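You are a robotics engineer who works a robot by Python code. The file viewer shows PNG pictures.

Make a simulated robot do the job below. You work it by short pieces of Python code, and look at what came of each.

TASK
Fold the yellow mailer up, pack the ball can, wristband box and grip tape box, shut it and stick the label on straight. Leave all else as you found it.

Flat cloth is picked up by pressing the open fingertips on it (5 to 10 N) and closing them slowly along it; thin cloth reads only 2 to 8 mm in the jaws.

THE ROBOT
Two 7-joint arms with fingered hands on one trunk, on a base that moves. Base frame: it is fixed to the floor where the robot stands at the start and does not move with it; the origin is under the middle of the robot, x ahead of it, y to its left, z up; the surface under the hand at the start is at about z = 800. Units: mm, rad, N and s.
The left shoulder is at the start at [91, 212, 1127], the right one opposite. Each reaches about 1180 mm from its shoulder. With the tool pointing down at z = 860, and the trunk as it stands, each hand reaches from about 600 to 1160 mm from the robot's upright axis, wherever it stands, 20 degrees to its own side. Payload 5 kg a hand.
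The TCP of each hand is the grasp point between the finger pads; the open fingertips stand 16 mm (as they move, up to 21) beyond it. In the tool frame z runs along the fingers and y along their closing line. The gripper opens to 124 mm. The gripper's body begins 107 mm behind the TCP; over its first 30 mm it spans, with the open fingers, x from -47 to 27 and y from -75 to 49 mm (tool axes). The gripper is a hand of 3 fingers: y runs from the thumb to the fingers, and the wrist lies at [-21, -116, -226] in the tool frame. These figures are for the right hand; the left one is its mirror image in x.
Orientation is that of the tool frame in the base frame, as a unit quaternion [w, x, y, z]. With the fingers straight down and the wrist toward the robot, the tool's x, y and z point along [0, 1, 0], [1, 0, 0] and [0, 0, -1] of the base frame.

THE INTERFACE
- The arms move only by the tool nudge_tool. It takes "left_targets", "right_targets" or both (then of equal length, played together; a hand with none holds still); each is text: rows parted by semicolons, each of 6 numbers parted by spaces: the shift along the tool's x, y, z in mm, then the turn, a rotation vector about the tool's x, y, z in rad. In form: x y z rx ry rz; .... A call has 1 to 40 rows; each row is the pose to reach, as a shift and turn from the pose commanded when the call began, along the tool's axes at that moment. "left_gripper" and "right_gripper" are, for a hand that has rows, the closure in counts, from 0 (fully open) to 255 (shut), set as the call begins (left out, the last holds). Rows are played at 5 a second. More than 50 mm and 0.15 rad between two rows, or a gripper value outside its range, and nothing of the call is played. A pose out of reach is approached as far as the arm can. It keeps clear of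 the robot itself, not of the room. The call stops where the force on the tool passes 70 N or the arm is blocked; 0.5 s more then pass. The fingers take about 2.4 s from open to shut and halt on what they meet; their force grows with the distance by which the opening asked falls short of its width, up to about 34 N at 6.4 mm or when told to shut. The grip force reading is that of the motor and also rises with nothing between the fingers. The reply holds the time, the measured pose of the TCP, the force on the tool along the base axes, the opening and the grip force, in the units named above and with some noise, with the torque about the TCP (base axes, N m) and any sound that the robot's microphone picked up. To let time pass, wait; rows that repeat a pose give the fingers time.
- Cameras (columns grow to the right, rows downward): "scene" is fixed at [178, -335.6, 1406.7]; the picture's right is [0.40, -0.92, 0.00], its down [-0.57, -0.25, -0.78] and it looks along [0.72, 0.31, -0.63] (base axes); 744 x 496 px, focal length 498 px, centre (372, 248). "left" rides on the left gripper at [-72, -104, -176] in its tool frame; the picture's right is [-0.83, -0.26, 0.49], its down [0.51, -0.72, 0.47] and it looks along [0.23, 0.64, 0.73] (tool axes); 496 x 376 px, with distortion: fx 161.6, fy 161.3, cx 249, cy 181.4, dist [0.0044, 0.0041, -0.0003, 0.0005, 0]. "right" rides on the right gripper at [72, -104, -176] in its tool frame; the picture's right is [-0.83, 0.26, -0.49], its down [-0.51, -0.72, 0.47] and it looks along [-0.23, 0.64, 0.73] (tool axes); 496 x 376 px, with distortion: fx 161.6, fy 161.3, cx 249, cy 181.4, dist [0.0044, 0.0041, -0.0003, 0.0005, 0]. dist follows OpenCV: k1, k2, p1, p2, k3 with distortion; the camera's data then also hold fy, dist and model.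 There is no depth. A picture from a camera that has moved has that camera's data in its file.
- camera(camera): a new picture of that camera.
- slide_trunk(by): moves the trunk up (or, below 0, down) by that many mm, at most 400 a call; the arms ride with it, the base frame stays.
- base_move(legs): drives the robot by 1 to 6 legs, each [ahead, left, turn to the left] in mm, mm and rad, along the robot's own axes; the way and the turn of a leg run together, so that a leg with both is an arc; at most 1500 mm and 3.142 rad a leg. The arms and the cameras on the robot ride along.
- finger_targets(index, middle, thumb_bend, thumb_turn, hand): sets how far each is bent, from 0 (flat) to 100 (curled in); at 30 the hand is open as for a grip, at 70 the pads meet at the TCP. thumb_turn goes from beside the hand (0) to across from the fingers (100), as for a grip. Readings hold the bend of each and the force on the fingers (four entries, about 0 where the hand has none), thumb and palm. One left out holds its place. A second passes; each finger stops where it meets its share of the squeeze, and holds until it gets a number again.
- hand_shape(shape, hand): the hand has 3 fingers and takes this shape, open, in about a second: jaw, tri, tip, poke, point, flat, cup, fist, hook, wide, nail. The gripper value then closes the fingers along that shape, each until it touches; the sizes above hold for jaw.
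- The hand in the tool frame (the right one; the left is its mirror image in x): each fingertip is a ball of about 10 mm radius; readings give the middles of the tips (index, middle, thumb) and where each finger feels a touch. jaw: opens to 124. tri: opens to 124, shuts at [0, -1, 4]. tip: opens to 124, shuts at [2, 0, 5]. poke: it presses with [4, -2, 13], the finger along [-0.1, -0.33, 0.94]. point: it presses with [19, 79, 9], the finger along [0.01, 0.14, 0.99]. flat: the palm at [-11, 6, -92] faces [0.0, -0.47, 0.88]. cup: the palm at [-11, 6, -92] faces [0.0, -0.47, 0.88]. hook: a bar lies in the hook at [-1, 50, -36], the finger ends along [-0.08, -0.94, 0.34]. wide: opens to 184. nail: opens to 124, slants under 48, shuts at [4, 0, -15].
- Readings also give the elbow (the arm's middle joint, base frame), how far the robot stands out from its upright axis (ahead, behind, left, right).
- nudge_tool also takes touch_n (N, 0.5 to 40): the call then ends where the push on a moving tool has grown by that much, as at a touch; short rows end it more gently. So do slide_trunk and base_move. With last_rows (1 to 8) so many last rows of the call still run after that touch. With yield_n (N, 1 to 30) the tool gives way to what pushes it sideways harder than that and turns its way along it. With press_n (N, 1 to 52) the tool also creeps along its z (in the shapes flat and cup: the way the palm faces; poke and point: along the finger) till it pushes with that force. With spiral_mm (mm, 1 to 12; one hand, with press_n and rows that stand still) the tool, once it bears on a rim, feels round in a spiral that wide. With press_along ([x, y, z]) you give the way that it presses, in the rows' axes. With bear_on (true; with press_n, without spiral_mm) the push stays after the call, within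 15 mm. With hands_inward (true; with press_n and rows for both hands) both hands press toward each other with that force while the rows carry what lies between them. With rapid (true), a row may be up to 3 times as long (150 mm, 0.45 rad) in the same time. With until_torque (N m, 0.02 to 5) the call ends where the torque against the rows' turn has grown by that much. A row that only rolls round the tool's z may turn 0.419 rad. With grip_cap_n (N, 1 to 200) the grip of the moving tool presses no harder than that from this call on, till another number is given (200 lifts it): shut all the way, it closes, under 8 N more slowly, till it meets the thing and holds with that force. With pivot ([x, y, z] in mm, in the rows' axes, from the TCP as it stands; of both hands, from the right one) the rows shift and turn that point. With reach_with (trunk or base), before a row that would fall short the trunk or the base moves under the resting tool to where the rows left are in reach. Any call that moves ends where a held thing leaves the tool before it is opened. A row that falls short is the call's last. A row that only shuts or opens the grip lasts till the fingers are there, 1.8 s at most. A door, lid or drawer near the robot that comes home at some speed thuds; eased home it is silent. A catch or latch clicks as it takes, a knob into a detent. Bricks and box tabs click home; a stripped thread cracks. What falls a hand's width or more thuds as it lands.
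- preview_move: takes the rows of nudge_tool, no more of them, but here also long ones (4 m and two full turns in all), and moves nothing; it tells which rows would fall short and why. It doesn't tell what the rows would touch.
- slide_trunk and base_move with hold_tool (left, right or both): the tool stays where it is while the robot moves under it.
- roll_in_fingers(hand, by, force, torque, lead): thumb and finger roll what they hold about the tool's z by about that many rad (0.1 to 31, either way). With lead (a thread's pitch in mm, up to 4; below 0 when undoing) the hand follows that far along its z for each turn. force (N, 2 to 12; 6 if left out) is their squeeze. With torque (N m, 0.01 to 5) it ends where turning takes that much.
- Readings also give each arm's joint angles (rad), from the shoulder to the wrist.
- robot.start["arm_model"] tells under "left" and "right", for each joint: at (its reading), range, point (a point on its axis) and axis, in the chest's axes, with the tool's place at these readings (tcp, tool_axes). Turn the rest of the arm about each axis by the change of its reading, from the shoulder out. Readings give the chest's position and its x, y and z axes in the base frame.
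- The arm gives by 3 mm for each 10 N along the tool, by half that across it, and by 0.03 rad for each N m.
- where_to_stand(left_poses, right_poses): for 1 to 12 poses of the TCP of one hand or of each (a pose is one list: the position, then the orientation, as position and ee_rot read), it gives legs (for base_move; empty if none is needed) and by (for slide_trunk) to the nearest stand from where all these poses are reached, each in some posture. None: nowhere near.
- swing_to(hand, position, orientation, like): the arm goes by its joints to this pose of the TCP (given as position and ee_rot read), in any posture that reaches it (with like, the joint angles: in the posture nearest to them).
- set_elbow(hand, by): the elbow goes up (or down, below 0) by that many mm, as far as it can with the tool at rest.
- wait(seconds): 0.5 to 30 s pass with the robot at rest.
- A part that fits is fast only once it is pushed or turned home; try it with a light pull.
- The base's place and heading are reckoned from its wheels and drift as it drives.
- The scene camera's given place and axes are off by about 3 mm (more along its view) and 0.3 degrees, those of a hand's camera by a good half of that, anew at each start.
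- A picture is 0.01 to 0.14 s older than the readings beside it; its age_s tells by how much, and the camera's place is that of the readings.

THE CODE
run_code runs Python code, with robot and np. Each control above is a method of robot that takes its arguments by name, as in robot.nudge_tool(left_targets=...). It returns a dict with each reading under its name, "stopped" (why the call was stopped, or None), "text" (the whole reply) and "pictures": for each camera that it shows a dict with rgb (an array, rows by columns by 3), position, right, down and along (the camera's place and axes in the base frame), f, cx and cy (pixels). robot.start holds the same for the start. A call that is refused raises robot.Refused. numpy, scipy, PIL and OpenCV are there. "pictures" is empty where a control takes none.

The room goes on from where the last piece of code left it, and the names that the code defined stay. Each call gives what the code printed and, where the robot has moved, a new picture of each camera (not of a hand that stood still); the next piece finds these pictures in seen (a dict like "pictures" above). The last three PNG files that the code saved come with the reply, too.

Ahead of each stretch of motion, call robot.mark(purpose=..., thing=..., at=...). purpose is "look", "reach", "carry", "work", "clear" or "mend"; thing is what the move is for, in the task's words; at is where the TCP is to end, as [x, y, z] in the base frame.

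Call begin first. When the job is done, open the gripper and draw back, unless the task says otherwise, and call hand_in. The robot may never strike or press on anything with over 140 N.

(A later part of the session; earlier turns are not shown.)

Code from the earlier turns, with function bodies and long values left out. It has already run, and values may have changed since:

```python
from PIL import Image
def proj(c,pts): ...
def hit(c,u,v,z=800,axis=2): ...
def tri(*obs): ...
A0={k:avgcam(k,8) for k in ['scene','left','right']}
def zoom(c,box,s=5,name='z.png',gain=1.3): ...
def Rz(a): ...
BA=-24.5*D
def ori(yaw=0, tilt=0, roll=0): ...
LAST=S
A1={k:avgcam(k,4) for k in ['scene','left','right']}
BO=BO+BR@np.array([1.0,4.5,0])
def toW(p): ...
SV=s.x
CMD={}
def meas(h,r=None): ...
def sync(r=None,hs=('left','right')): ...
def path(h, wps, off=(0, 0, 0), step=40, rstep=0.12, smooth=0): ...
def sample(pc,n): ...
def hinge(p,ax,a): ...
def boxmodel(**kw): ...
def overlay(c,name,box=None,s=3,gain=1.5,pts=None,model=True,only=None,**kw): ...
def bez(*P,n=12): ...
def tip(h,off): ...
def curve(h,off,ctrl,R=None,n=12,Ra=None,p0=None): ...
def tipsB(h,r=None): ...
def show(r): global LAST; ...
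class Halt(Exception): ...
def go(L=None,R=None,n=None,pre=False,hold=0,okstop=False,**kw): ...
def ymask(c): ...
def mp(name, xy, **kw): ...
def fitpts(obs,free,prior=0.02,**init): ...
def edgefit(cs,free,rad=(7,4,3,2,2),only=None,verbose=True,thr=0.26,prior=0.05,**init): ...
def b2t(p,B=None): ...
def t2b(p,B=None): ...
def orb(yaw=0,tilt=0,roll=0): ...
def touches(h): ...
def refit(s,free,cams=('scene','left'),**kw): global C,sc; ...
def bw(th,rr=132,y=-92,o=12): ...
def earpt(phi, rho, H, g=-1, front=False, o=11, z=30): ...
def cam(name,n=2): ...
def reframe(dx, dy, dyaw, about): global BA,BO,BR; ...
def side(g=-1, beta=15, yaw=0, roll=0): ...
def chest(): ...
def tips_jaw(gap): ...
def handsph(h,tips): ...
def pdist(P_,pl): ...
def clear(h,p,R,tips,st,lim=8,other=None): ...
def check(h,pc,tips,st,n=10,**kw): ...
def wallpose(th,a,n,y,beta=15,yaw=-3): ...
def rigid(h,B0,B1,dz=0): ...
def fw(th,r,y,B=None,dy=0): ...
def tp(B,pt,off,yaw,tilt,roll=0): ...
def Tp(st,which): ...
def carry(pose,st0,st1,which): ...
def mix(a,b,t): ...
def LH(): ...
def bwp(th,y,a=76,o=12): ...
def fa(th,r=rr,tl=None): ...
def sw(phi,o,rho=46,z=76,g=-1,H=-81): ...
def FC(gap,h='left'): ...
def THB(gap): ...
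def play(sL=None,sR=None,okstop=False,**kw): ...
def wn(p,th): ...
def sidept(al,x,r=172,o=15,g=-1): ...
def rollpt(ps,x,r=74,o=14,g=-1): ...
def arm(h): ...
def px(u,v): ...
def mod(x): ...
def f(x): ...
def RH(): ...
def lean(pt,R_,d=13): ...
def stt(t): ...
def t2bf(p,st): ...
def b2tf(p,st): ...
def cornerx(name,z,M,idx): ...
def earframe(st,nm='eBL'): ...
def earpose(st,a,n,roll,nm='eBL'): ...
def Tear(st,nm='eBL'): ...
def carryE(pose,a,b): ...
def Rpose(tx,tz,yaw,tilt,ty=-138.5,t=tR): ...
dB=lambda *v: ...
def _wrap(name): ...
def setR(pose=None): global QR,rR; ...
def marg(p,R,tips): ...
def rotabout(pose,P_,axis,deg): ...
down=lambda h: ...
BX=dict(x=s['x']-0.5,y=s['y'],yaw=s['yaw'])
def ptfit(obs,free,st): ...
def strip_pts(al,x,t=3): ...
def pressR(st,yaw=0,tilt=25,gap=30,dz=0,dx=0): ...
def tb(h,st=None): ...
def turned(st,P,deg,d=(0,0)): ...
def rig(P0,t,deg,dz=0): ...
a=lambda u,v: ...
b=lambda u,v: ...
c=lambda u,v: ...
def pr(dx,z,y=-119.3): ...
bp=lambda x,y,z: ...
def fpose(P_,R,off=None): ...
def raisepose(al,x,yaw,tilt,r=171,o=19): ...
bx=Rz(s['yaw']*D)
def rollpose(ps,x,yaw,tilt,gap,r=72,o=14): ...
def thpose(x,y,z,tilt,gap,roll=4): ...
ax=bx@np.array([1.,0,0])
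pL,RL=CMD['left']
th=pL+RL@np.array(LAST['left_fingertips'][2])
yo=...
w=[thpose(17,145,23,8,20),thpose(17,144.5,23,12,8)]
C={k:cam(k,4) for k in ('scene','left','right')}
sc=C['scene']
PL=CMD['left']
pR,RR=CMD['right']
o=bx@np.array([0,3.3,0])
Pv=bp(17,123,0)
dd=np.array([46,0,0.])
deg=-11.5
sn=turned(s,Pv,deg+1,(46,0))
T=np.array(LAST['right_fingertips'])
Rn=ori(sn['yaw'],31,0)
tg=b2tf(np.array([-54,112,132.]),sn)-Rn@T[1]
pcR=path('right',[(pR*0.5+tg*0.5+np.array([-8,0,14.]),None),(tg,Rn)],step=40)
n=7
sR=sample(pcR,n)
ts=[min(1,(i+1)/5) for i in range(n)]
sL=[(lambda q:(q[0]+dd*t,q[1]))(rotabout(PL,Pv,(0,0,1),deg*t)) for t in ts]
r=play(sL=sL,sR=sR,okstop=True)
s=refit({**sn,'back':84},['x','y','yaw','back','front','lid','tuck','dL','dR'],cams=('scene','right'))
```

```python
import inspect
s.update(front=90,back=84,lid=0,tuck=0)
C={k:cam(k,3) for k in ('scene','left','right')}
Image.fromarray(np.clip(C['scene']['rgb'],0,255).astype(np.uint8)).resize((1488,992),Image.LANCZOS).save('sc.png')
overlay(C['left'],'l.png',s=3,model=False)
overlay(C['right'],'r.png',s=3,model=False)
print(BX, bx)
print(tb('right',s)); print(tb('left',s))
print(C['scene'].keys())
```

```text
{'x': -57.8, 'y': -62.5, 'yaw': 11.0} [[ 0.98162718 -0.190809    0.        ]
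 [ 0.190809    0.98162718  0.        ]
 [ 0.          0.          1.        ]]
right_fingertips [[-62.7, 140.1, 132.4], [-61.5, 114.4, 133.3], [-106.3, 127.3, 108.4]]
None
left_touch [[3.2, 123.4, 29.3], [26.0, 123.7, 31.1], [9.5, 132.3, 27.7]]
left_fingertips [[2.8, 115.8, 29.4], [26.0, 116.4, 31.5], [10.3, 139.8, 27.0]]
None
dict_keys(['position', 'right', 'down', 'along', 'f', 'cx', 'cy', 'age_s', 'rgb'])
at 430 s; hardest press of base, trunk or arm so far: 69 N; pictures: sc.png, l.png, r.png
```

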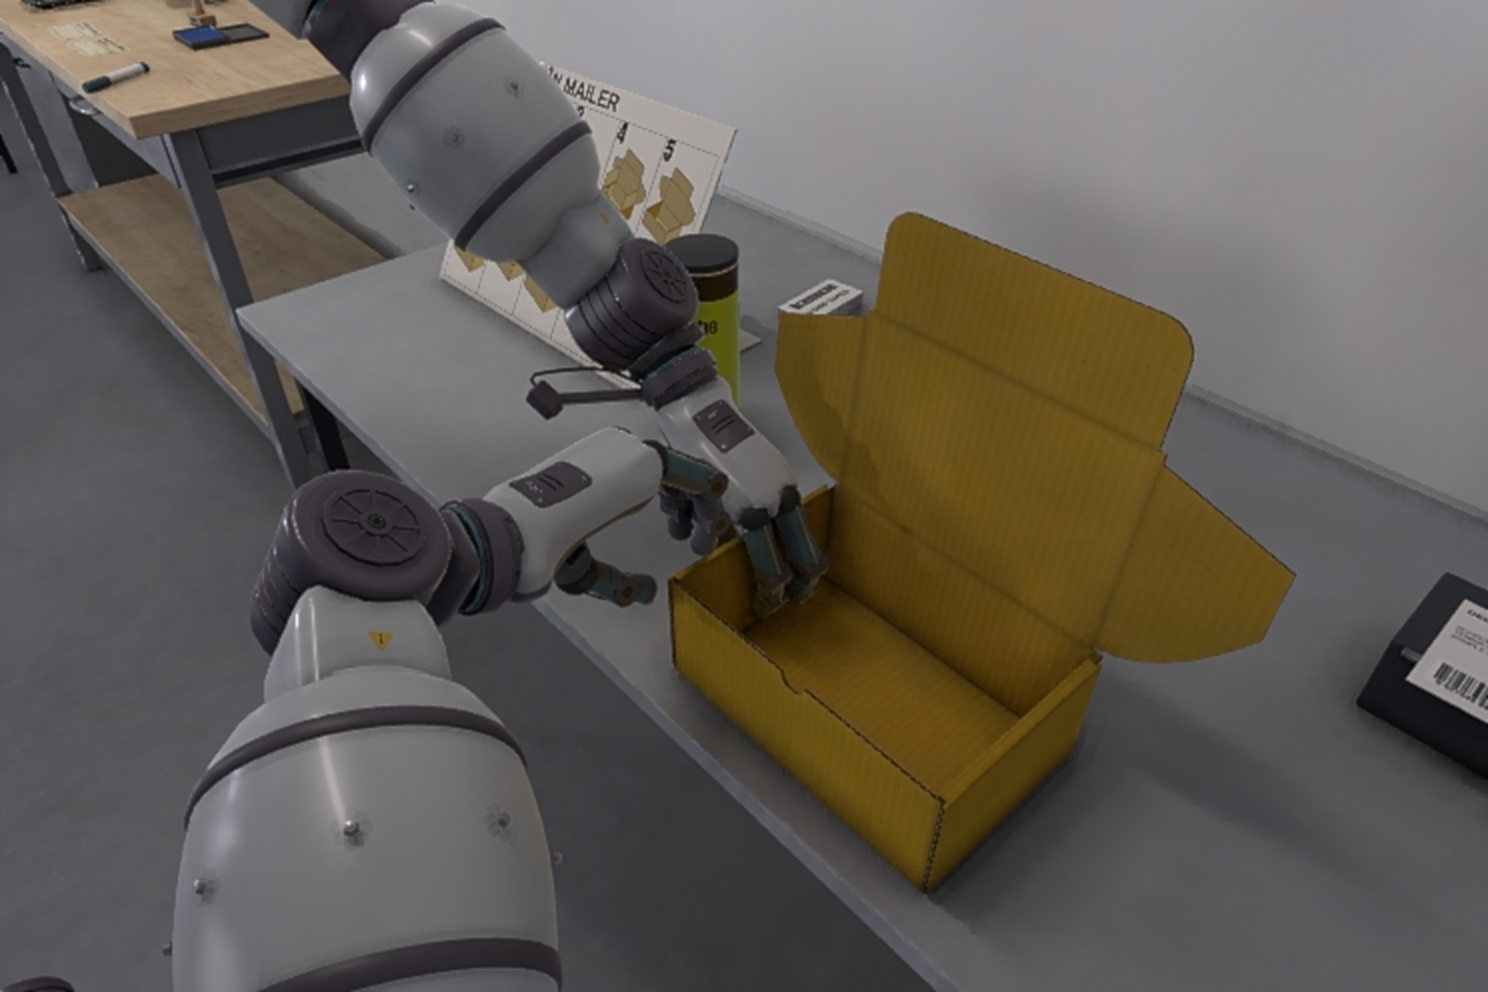

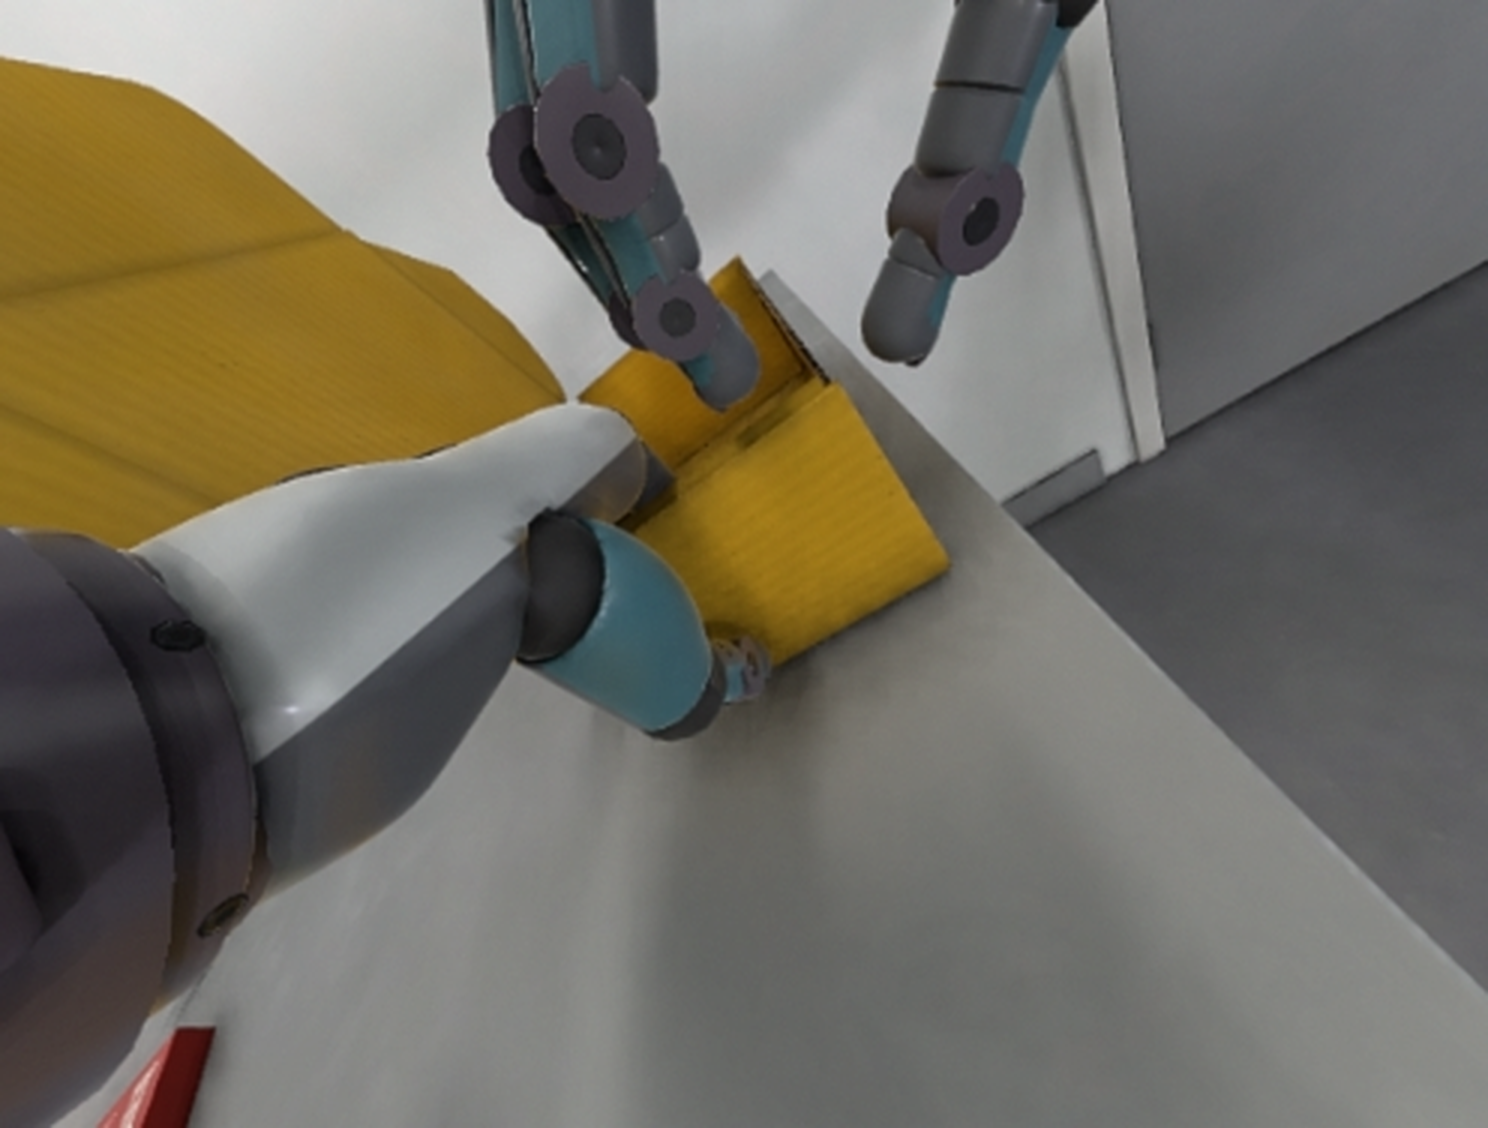

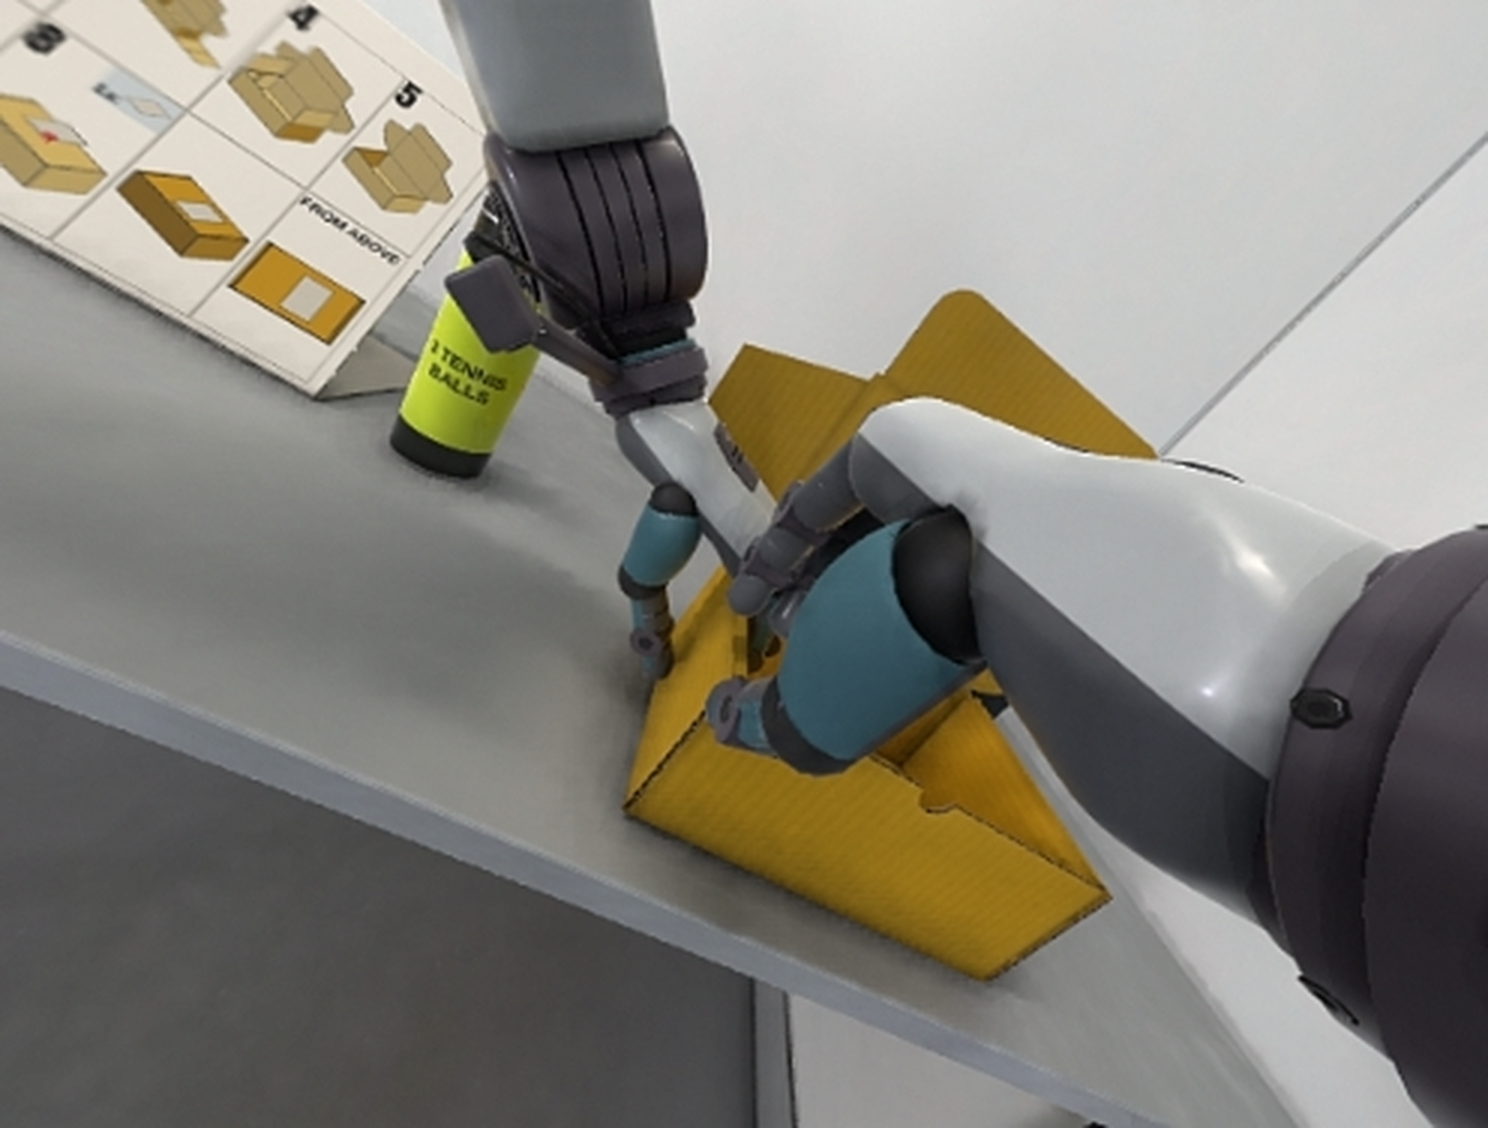

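```python
BX.update(x=s['x'],y=s['y'],yaw=s['yaw']); bx=Rz(np.radians(s['yaw'])) if abs(Rz(np.pi/2)[0,0])<1e-6 else Rz(s['yaw'])
print(bx)
zoom(C['scene'],(320,220,440,350),s=9,name='z1.png')
zoom(C['left'],(190,70,330,230),s=8,name='z2.png',gain=1.1)
zoom(C['right'],(190,170,300,290),s=10,name='z3.png',gain=1.1)
print(CMD['right'] if 'right' in CMD else CMD)
print(meas)
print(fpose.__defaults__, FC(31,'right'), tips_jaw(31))
```

```text
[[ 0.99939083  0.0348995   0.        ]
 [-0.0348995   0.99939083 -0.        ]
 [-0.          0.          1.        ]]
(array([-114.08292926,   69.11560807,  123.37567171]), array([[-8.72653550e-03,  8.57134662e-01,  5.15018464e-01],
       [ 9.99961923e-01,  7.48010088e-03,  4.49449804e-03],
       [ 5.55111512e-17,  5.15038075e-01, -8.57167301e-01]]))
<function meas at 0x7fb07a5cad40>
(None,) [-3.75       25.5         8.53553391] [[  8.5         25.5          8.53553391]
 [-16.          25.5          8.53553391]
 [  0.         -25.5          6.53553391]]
at 430 s; hardest press of base, trunk or arm so far: 69 N; pictures: z1.png, z2.png, z3.png
```

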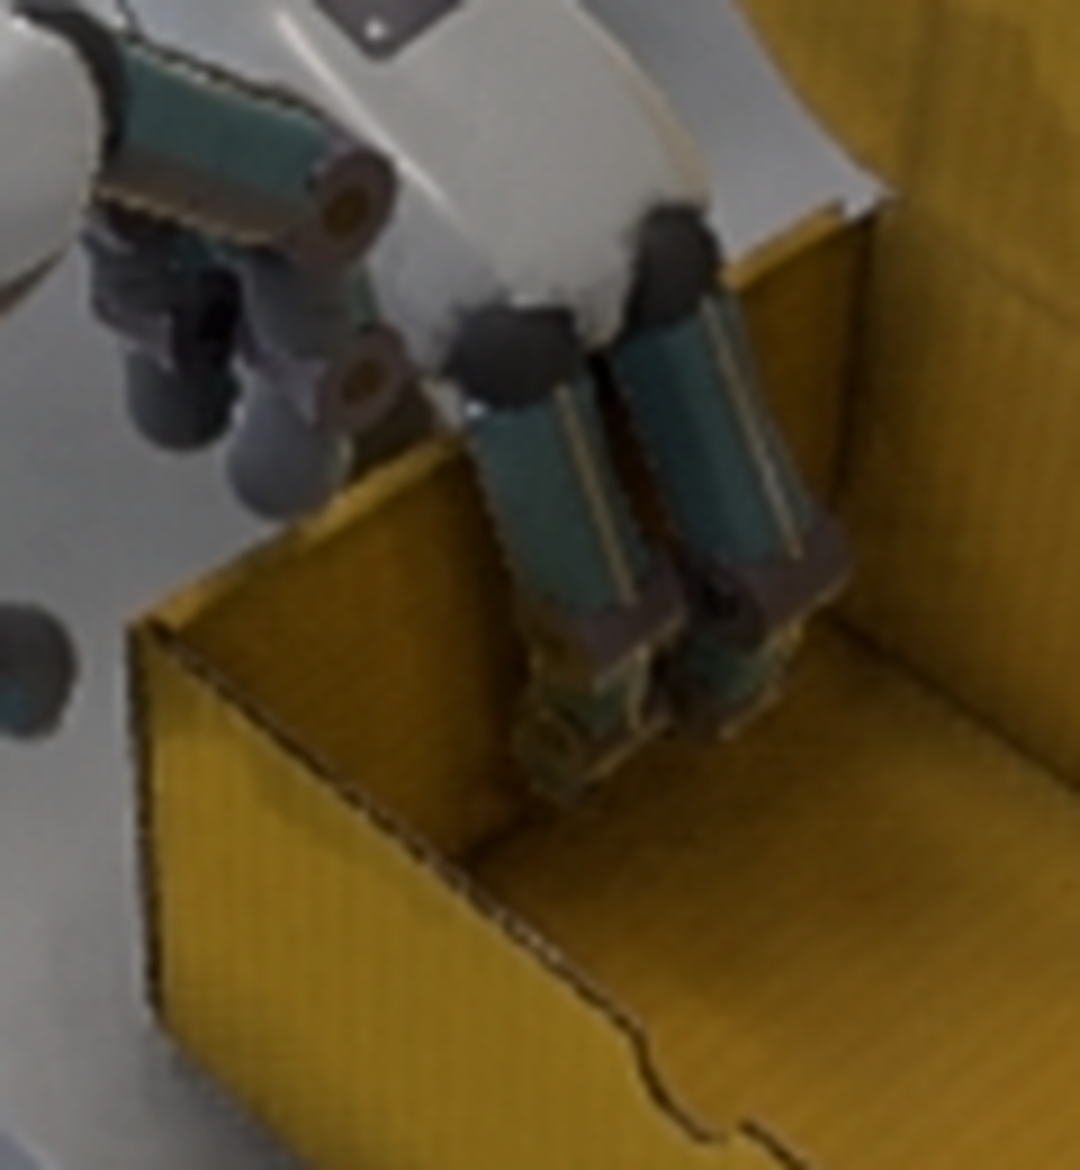

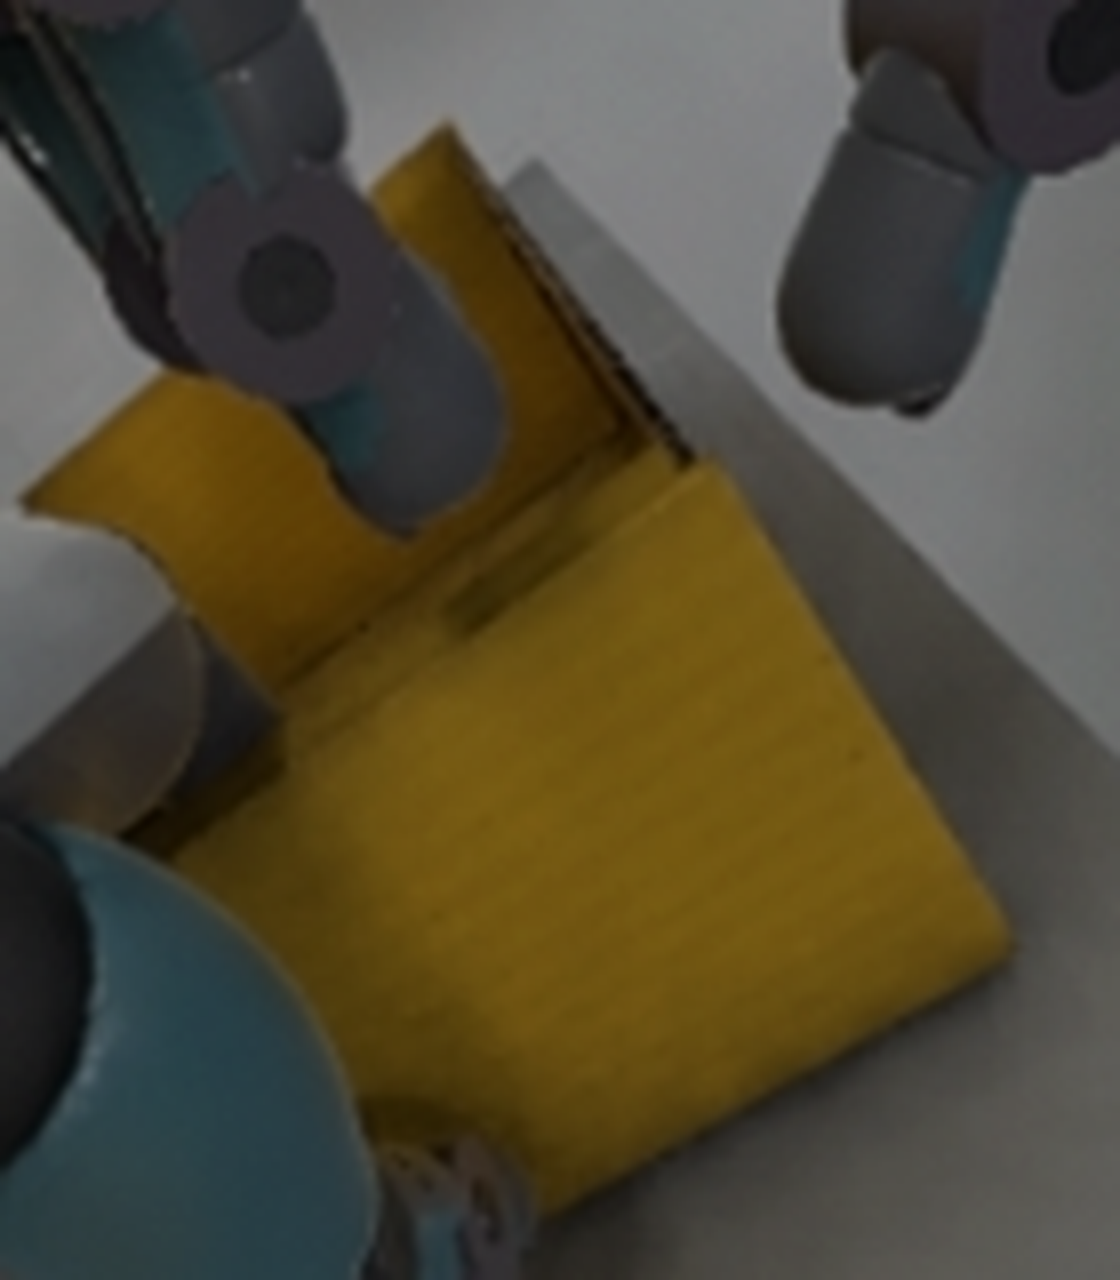

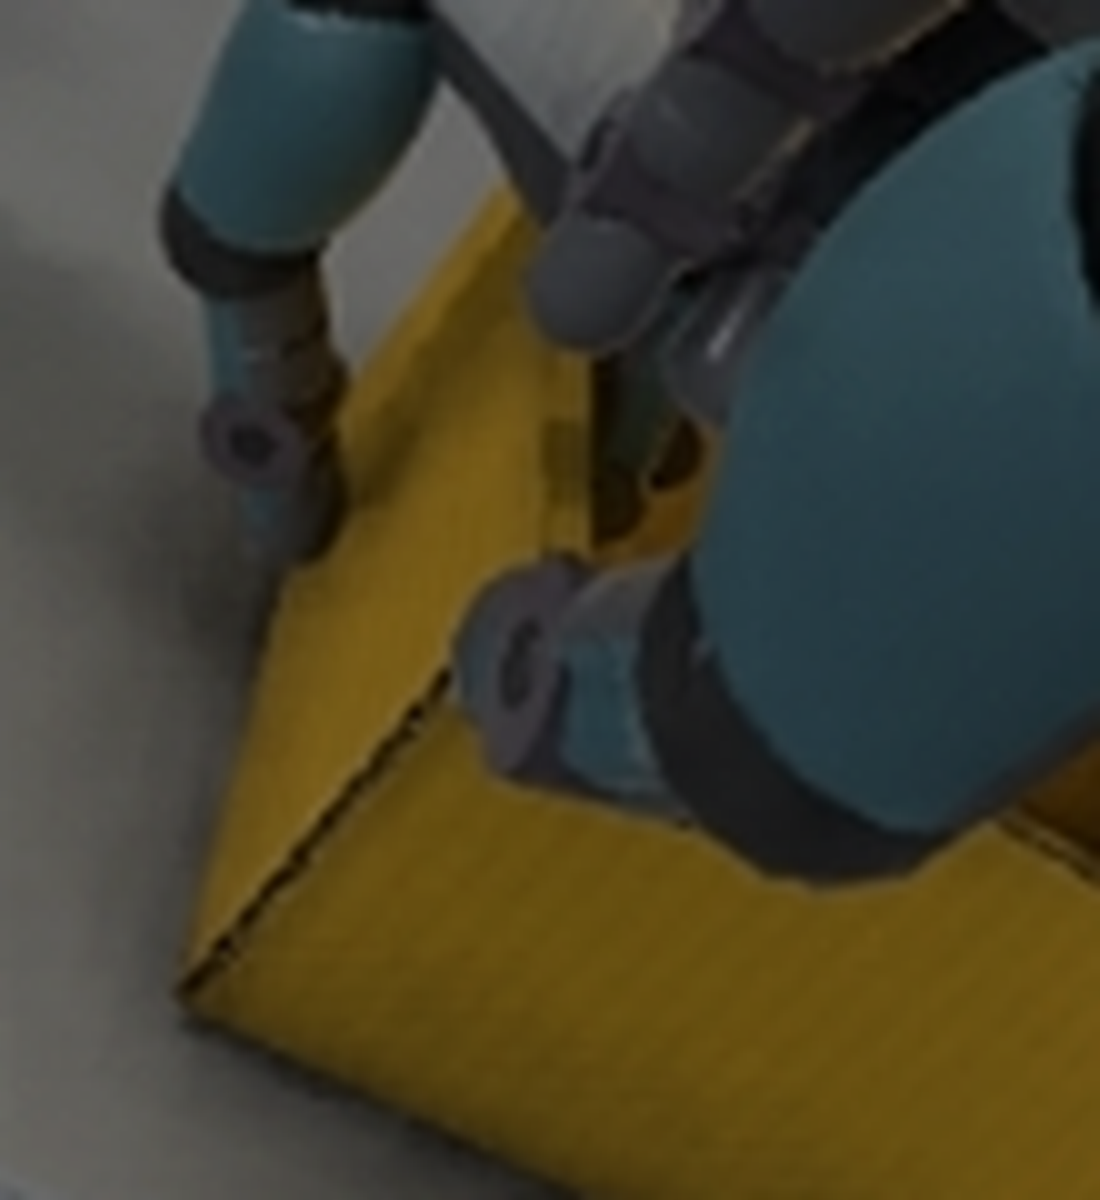

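```python
for z in (101,104):
    for nm,(u,v) in dict(outer1=(244.3,212.2),inner1=(249.0,212.2),outer2=(244.5,224),inner2=(249.1,224),outer0=(244,205.5),inner0=(249,205.5)).items():
        print(z,nm,np.round(t2bf(hit(C['right'],u-0.5,v-0.5,z),s),1))
# left cam
for nm,(u,v) in dict(corner_out=(190+712/8,70+462/8),corner_in=(190+650/8,70+432/8),sh_out=(190+462/8,70+635/8),in_=(190+420/8,70+585/8),out2=(190+300/8,70+755/8),in2=(190+275/8,70+690/8)).items():
    print(nm,np.round(t2bf(hit(C['left'],u-0.5,v-0.5,103),s),1))
print(np.round(t2bf(tri((C['left'],190+462/8-.5,70+635/8-.5),(C['right'],244.3-.5,212.2-.5))[0] if isinstance(tri((C['left'],190+462/8-.5,70+635/8-.5),(C['right'],244.3-.5,212.2-.5)),tuple) else tri((C['left'],190+462/8-.5,70+635/8-.5),(C['right'],244.3-.5,212.2-.5)),s),1))
print('bottom FL corner',np.round(t2bf(hit(C['left'],190+1015/8-.5,70+950/8-.5,0),s),1),np.round(t2bf(hit(C['right'],190+17.8-.5,170+99.5-.5,0),s),1))
```

```text
101 outer1 [-42.7 124.2 101. ]
101 inner1 [-34.3 115.2 101. ]
101 outer2 [-73.3 122.4 101. ]
101 inner2 [-66.9 114.5 101. ]
101 outer0 [-22.2 125.8 101. ]
101 inner0 [-11.6 115.5 101. ]
104 outer1 [-48.4 125.9 104. ]
104 inner1 [-40.1 117.1 104. ]
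104 outer2 [-78.2 124.1 104. ]
104 inner2 [-72.  116.4 104. ]
104 outer0 [-28.3 127.5 104. ]
104 inner0 [-18.1 117.4 104. ]
corner_out [-80.5 122.3 103. ]
corner_in [-76.3 105.4 103. ]
sh_out [-43.9 120.3 103. ]
in_ [-39.4 100.3 103. ]
out2 [-16.7 120.8 103. ]
in2 [-12.3  99.1 103. ]
[-45.3 124.6 103.8]
bottom FL corner [-79.3 122.8  -0. ] [-79.  125.2   0. ]
at 430 s; hardest press of base, trunk or arm so far: 69 N; pictures: none, as the robot has not moved
```

```python
def T3(*a):
    r=tri(*a)
    return r[0] if isinstance(r,tuple) else r
S_,L_,R_c=C['scene'],C['left'],C['right']
def o(c,u,v,k): return (c,u/k-.5,v/k-.5)
print('bFL',np.round(T3(o(S_,677,668,2),o(R_c,624,808,3),o(L_,950,566,3)),1))
print('bFR',np.round(T3(o(S_,925,893,2),o(R_c,987,982,3)),1), np.round(hit(*o(S_,925,893,2),0),1), np.round(hit(*o(R_c,987,982,3),0),1))
print('tFR',np.round(T3(o(S_,943,798,2),o(R_c,1113,897,3),o(L_,738,257,3)),1))
print('tFL',np.round(T3(o(S_,670,578,2),o(L_,837,383,3)),1))
for nm,uv in dict(tFL=(670,578),tFR=(943,798),tBR=(1102,657),tBL=(827,485)).items(): print(nm,np.round(hit(*o(S_,*uv,2),102),1))
for nm,uv in dict(bFL=(677,668),bFR=(925,893),bBR=(1080,737)).items(): print(nm,np.round(hit(*o(S_,*uv,2),0),1))
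print(touches('left') if callable(touches) else None)
print(tipsB('right'))
for p_ in [(-45.3,124.6,103.8),(-40,117,104),(-72,116.4,104),(-18,117.4,104)]: print(np.round(b2tf(np.array(p_),s),1))
```

```text
bFL [-110.1   67.5    5.3]
bFR [-115.9 -189.3    5.9] [-109.6 -186.7    0. ] [-114.7 -196.5    0. ]
tFR [-114.  -188.8  103. ]
tFL [-110.5   68.   105.6]
tFL [-108.9   71.1  102. ]
tFR [-108.6 -185.3  102. ]
tBR [  58.2 -187.1  102. ]
tBL [ 57.3  70.9 102. ]
bFL [-106.7   73.1    0. ]
bFR [-109.6 -186.7    0. ]
bBR [  73.7 -184.     0. ]
[[-26.0, 61.0, 29.0], [-4.0, 60.0, 31.0], [-20.0, 69.0, 28.0]]
[[ -91.72395273   79.76945694  132.35853524]
 [ -91.50083033   54.07525436  133.26857382]
 [-135.83684572   68.56607359  108.41512542]]
[-74.9  63.7 103.8]
[-69.9  55.9 104. ]
[-101.9   56.4  104. ]
[-47.9  55.6 104. ]
at 430 s; hardest press of base, trunk or arm so far: 69 N; pictures: none, as the robot has not moved
```

```python
print(np.round(proj(C['right'],tipsB('right')[0]),1))
s.update(x=-31.5,y=-61.5,yaw=-1)
BX.update(x=s['x'],y=s['y'],yaw=s['yaw']); bx=Rz(np.radians(s['yaw']))
pR,RR=CMD['right']
print(np.round(meas(LAST,'right')[0],1) if False else '')
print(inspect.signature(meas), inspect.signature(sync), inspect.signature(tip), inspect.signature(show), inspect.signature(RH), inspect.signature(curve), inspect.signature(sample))
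mid=tipsB('right')[1]
for x in (-88,-85,-82):
    d=np.array([x,57,113])-mid
    print(x,clear('right',pR+d,RR,tips_jaw(31),s,lim=10,other=LH()))
```

```text
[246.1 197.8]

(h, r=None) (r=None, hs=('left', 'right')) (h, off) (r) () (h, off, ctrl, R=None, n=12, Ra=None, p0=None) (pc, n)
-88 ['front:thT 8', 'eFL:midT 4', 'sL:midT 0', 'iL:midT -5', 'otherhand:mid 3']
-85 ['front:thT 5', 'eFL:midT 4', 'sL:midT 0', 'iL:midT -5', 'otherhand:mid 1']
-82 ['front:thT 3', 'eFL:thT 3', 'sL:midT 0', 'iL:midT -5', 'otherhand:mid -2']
at 430 s; hardest press of base, trunk or arm so far: 69 N; pictures: none, as the robot has not moved
```

```python
d=np.array([-87,58,119])-mid
p1=meas('right')[0]+d
robot.mark(purpose='reach',thing='yellow mailer, top of left wall',at=toW(p1+np.array([0,0,-6])).tolist())
sync(None,('right',)) if False else None
d0=CMD['right'][0]-meas('right')[0]; print('cmd-meas',d0)
r=go(R=path('right',[(CMD['right'][0]+d,RR)]),n=2,okstop=True)
print(tipsB('right'))
r=go(R=path('right',[(CMD['right'][0]+np.array([0,0,-14]),RR)]),n=5,okstop=True,touch_n=4)
print(tipsB('right'),touches('right'))
```

```text
cmd-meas [ 1.50652449 -0.80433151 -1.22432829]
t=430.7 stop=None
 left: B[-18.6  70.2  29.6] F[ 0.1  1.  -0.6] gap 14.6 g 34.3 elb[-188.  500.  534.] ff[17.2, 11.8, 0.1, 0.1, 29.1, 0.0] tips[[-27, 55, 28], [-4, 54, 31], [-19, 77, 28]]
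 right: B[-110.1   73.4  110. ] F[-0.6  0.2  0.3] gap 30.9 g 0.0 elb[-542. -326.  176.] ff[0.0, 0.1, 0.0, 0.0, 0.1, 0.0] tips[[-86, 83, 118], [-86, 57, 119], [-130, 72, 94]]
   left_touch [[-8.2, 8.9, 1.6], [15.4, 10.5, 1.7], [-0.4, 0.0, 2.9]]
[[ -86.1635886    82.99525731  117.75100908]
 [ -86.23972159   57.29888024  118.6230237 ]
 [-130.42596123   72.34324808   93.83183125]]
t=432.1 stop=stopped in row 5 (right hand): the force on the tool changed by as much as was asked; the commanded pose now lies on the row's line, as far along as the tool got
 left: B[-20.   71.2  29.1] F[-0.6  1.1 -0.4] gap 13.7 g 33.7 elb[-189.  497.  534.] ff[15.1, 11.7, 0.1, 0.1, 27.3, 0.1] tips[[-27, 56, 27], [-5, 55, 32], [-19, 80, 27]]
 right: B[-112.6   74.   104.4] F[-0.1 -1.2  1.7] gap 30.7 g 0.1 elb[-546. -327.  173.] ff[0.1, 2.4, 0.1, 0.0, 0.1, 0.0] tips[[-89, 84, 112], [-87, 59, 113], [-133, 73, 88]]
   left_touch [[-6.8, 7.9, 2.0], [15.9, 9.0, 1.3], [-0.4, -0.5, 2.5]]
   right_touch [None, [-10.7, 22.5, 16.2], None]
   stopped in row 5 (right hand) the force on the tool changed by as much as was asked; the commanded pose now lies on the row's line, as far along as the tool got
  off by right [-3.   1.   9.3]
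[[ -88.67342563   83.65002216  112.25340936]
 [ -87.44818598   58.95986927  113.07507719]
 [-132.77989963   72.8028438    88.13479263]] [None, [-85.0, 63.0, 102.0], None]
at 432 s; hardest press of base, trunk or arm so far: 69 N; pictures: scene, right
```

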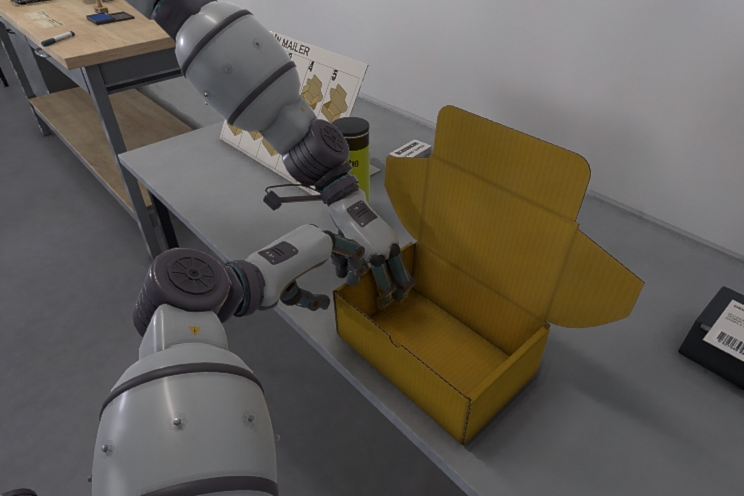

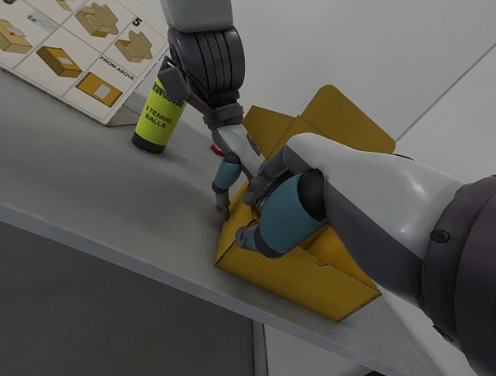

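```python
robot.mark(purpose='work',thing='yellow mailer, left wall tabs',at=toW(meas('right')[0]+np.array([0,2,-4])).tolist())
print(CMD['right'][0]-meas('right')[0], down('right'))
p,R=CMD['right']
r=go(R=path('right',[(p+np.array([0,2.0,0]),R)]),n=1,hold=4,okstop=True,press_n=20,press_along=list(down('right')))
print(tipsB('right'),touches('right'))
```

```text
[0. 0. 0.] [0.0061, -0.5165, 0.8563]
t=433.6 stop=None
 left: B[-19.8  71.7  26.1] F[ 3.3 -0.4 -0.1] gap 14.0 g 34.1 elb[-188.  497.  534.] ff[14.5, 11.4, 0.0, 0.0, 25.8, 0.0] tips[[-27, 57, 25], [-4, 57, 28], [-19, 80, 22]]
 right: B[-110.9   75.2  101.6] F[-0.7 -0.5 19.4] gap 31.7 g 0.1 elb[-550. -323.  169.] ff[0.0, 19.6, 0.1, 0.1, 0.1, 0.0] tips[[-87, 85, 110], [-85, 60, 113], [-131, 74, 85]]
   left_mean force [2.49, -1.1, -0.12]
   left_touch [[-6.5, 7.5, 2.6], [15.4, 8.0, 1.5], [0.8, -2.2, 3.5]]
   right_mean force [-1.07, -0.37, 15.18]
   right_touch [None, [-10.7, 26.2, 16.0], None]
  off by right [ 1.7 -0.8 -2.8]
[[ -87.2078078    84.86973011  109.98769628]
 [ -85.30179647   59.59811045  112.79881006]
 [-130.74267763   73.94623844   84.8850582 ]] [None, [-80.0, 65.0, 102.0], None]
at 434 s; hardest press of base, trunk or arm so far: 69 N; pictures: scene, right
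```

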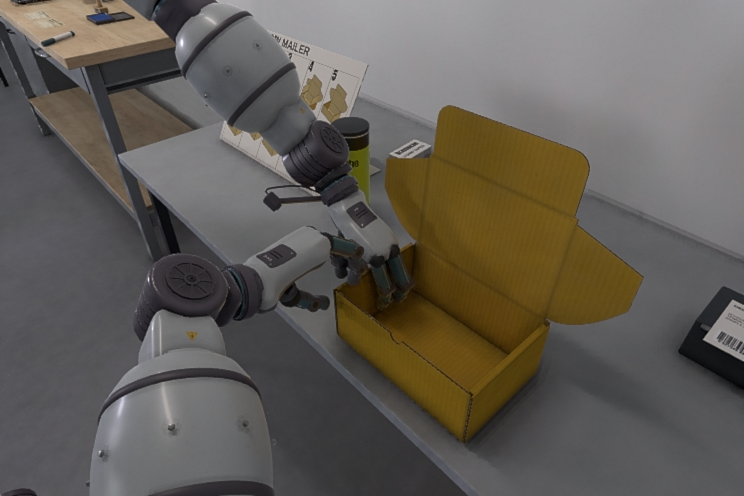

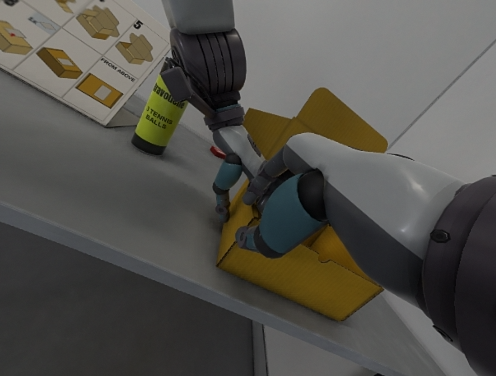

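```python
p,R=CMD['right']
r=go(R=path('right',[(p+np.array([0,0.5,0]),R)]),n=1,hold=7,okstop=True,press_n=42,press_along=list(down('right')))
print(tipsB('right'),touches('right'))
```

```text
SOUND nudge_tool heard: click, click
t=435.7 stop=None
 left: B[-21.1  69.9  26.6] F[ 4.8 -3.1 -2.1] gap 14.2 g 34.5 elb[-187.  497.  532.] ff[15.1, 11.4, 0.0, 0.1, 23.5, 0.0] tips[[-31, 57, 26], [-5, 56, 29], [-21, 79, 23]]
 right: B[-110.2   77.    97.5] F[-0.3 -1.3 44.1] gap 31.8 g 0.0 elb[-559. -323.  165.] ff[0.0, 43.9, 0.1, 0.1, 0.0, 0.0] tips[[-87, 87, 107], [-83, 61, 110], [-129, 76, 80]]
   left_mean force [3.43, -3.56, -1.45]
   left_touch [[-10.2, 6.9, 1.9], [15.2, 7.1, 0.0], [0.3, -2.7, 3.3]]
   right_mean force [-1.74, 0.35, 38.42]
   right_touch [None, [-10.7, 27.1, 16.1], None]
   heard click, click
  off by right [ 0.7  1.3 -4.1]
[[ -86.83216041   86.78513673  106.70725939]
 [ -83.00621196   60.55219042  110.19647796]
 [-129.38919213   75.67079233   80.05917503]] [None, [-79.0, 67.0, 100.0], None]
at 436 s; hardest press of base, trunk or arm so far: 69 N; pictures: scene, right
```

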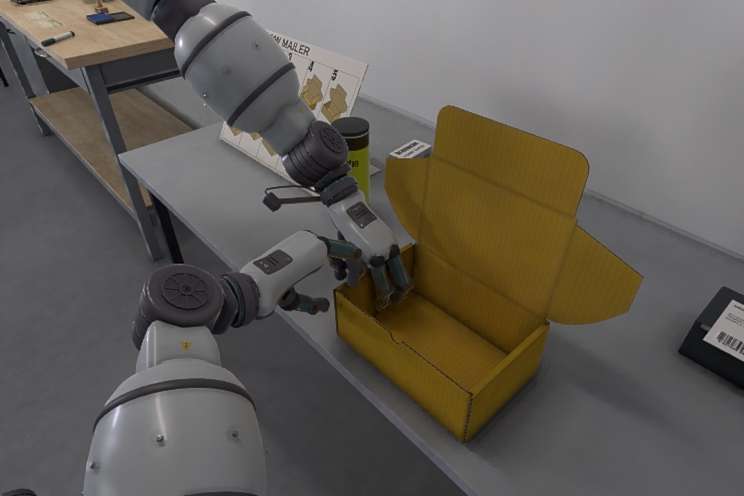

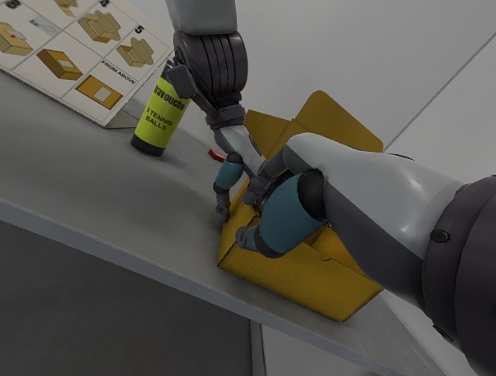

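```python
print(LAST['text'][-1800:])
print(chest())
print(BO,BA)
```

```text
clock: 435.7
left_position: [727.5, -107.8, 826.6]
left_ee_rot: [0.104, 0.973, -0.204, 0.014]
left_force: [3.1, -4.8, -2.1]
left_mean force: [3.43, -3.56, -1.45]
left_ft_torque: [0.17, -0.04, 0.1]
left_finger_gap: 14.2
left_gripper_force: 34.5
left_shape: wide
left_bend: [70.0, 70.0, 68.0, 100.0]
left_finger forces: [15.1, 11.4, 0.0, 0.1, 23.5, 0.0]
left_fingertips: [[-9.6, 12.9, 2.6], [15.6, 13.7, 1.3], [0.5, -9.2, 1.6]]
left_touch: [[-10.2, 6.9, 1.9], [15.2, 7.1, 0.0], [0.3, -2.7, 3.3]]
left_joint angles: [2.159, 0.169, -2.44, 1.48, 0.449, 0.291, 1.101]
left_elbow: [749.5, 349.8, 1332.4]
right_position: [649.0, -65.1, 897.5]
right_ee_rot: [0.252, 0.798, 0.524, 0.157]
right_force: [-0.8, -1.1, 44.1]
right_mean force: [-1.74, 0.35, 38.42]
right_ft_torque: [-0.98, -1.04, 0.03]
right_finger_gap: 31.8
right_gripper_force: 0.0
right_shape: jaw
right_bend: [60.0, 57.0, 59.0, 100.0]
right_finger forces: [0.0, 43.9, 0.1, 0.1, 0.0, 0.0]
right_fingertips: [[9.5, 24.6, 5.6], [-16.8, 29.4, 5.1], [-1.0, -25.7, 3.5]]
right_touch: [-, [-10.7, 27.1, 16.1], -]
right_joint angles: [0.7, 0.857, -0.855, 2.342, -0.36, -1.189, 1.211]
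right_elbow: [76.1, -247.9, 965.2]
right joints allow a turn about the tool's z of: [2.269, -5.236]
trunk travel left (down, up): [-469.0, 95.0]
robot x, y, heading: [148.0, 329.5, -0.433]
stands out: [780.0, 260.0, 359.0, 647.0]
chest position: [188.0, 313.7, 1285.2]
chest axes: [[0.8306, -0.3869, -0.4004], [0.4221, 0.9065, -0.0003], [0.3631, -0.1687, 0.9164]]
heard: click, click
hardest press of base, trunk or arm so far: 69 N
stops so far: 4, the hardest at 80 N
(array([-685.42906312,  235.56615776,  485.2       ]), array([[ 9.16157264e-01,  1.69007707e-02,  4.00324827e-01],
       [-1.56152818e-02,  9.99812494e-01, -6.42904360e-03],
       [-4.00400000e-01, -3.00000000e-04,  9.16400000e-01]]))
[ 718.35721892 -180.28950959  800.        ] -0.41887902047863906
at 436 s; hardest press of base, trunk or arm so far: 69 N; pictures: none, as the robot has not moved
```

```python
zoom(C['right'],(0,0,200,170),s=7,name='z1.png',gain=1.3)
zoom(C['scene'],(200,10,460,230),s=5,name='z2.png',gain=1.3)
print(type(A0),A0.keys() if isinstance(A0,dict) else '', type(A1), type(SV), list(SV.keys()) if isinstance(SV,dict) else len(SV))
```

```text
<class 'dict'> dict_keys(['scene', 'left', 'right']) <class 'dict'> <class 'numpy.ndarray'> 6
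at 436 s; hardest press of base, trunk or arm so far: 69 N; pictures: z1.png, z2.png
```

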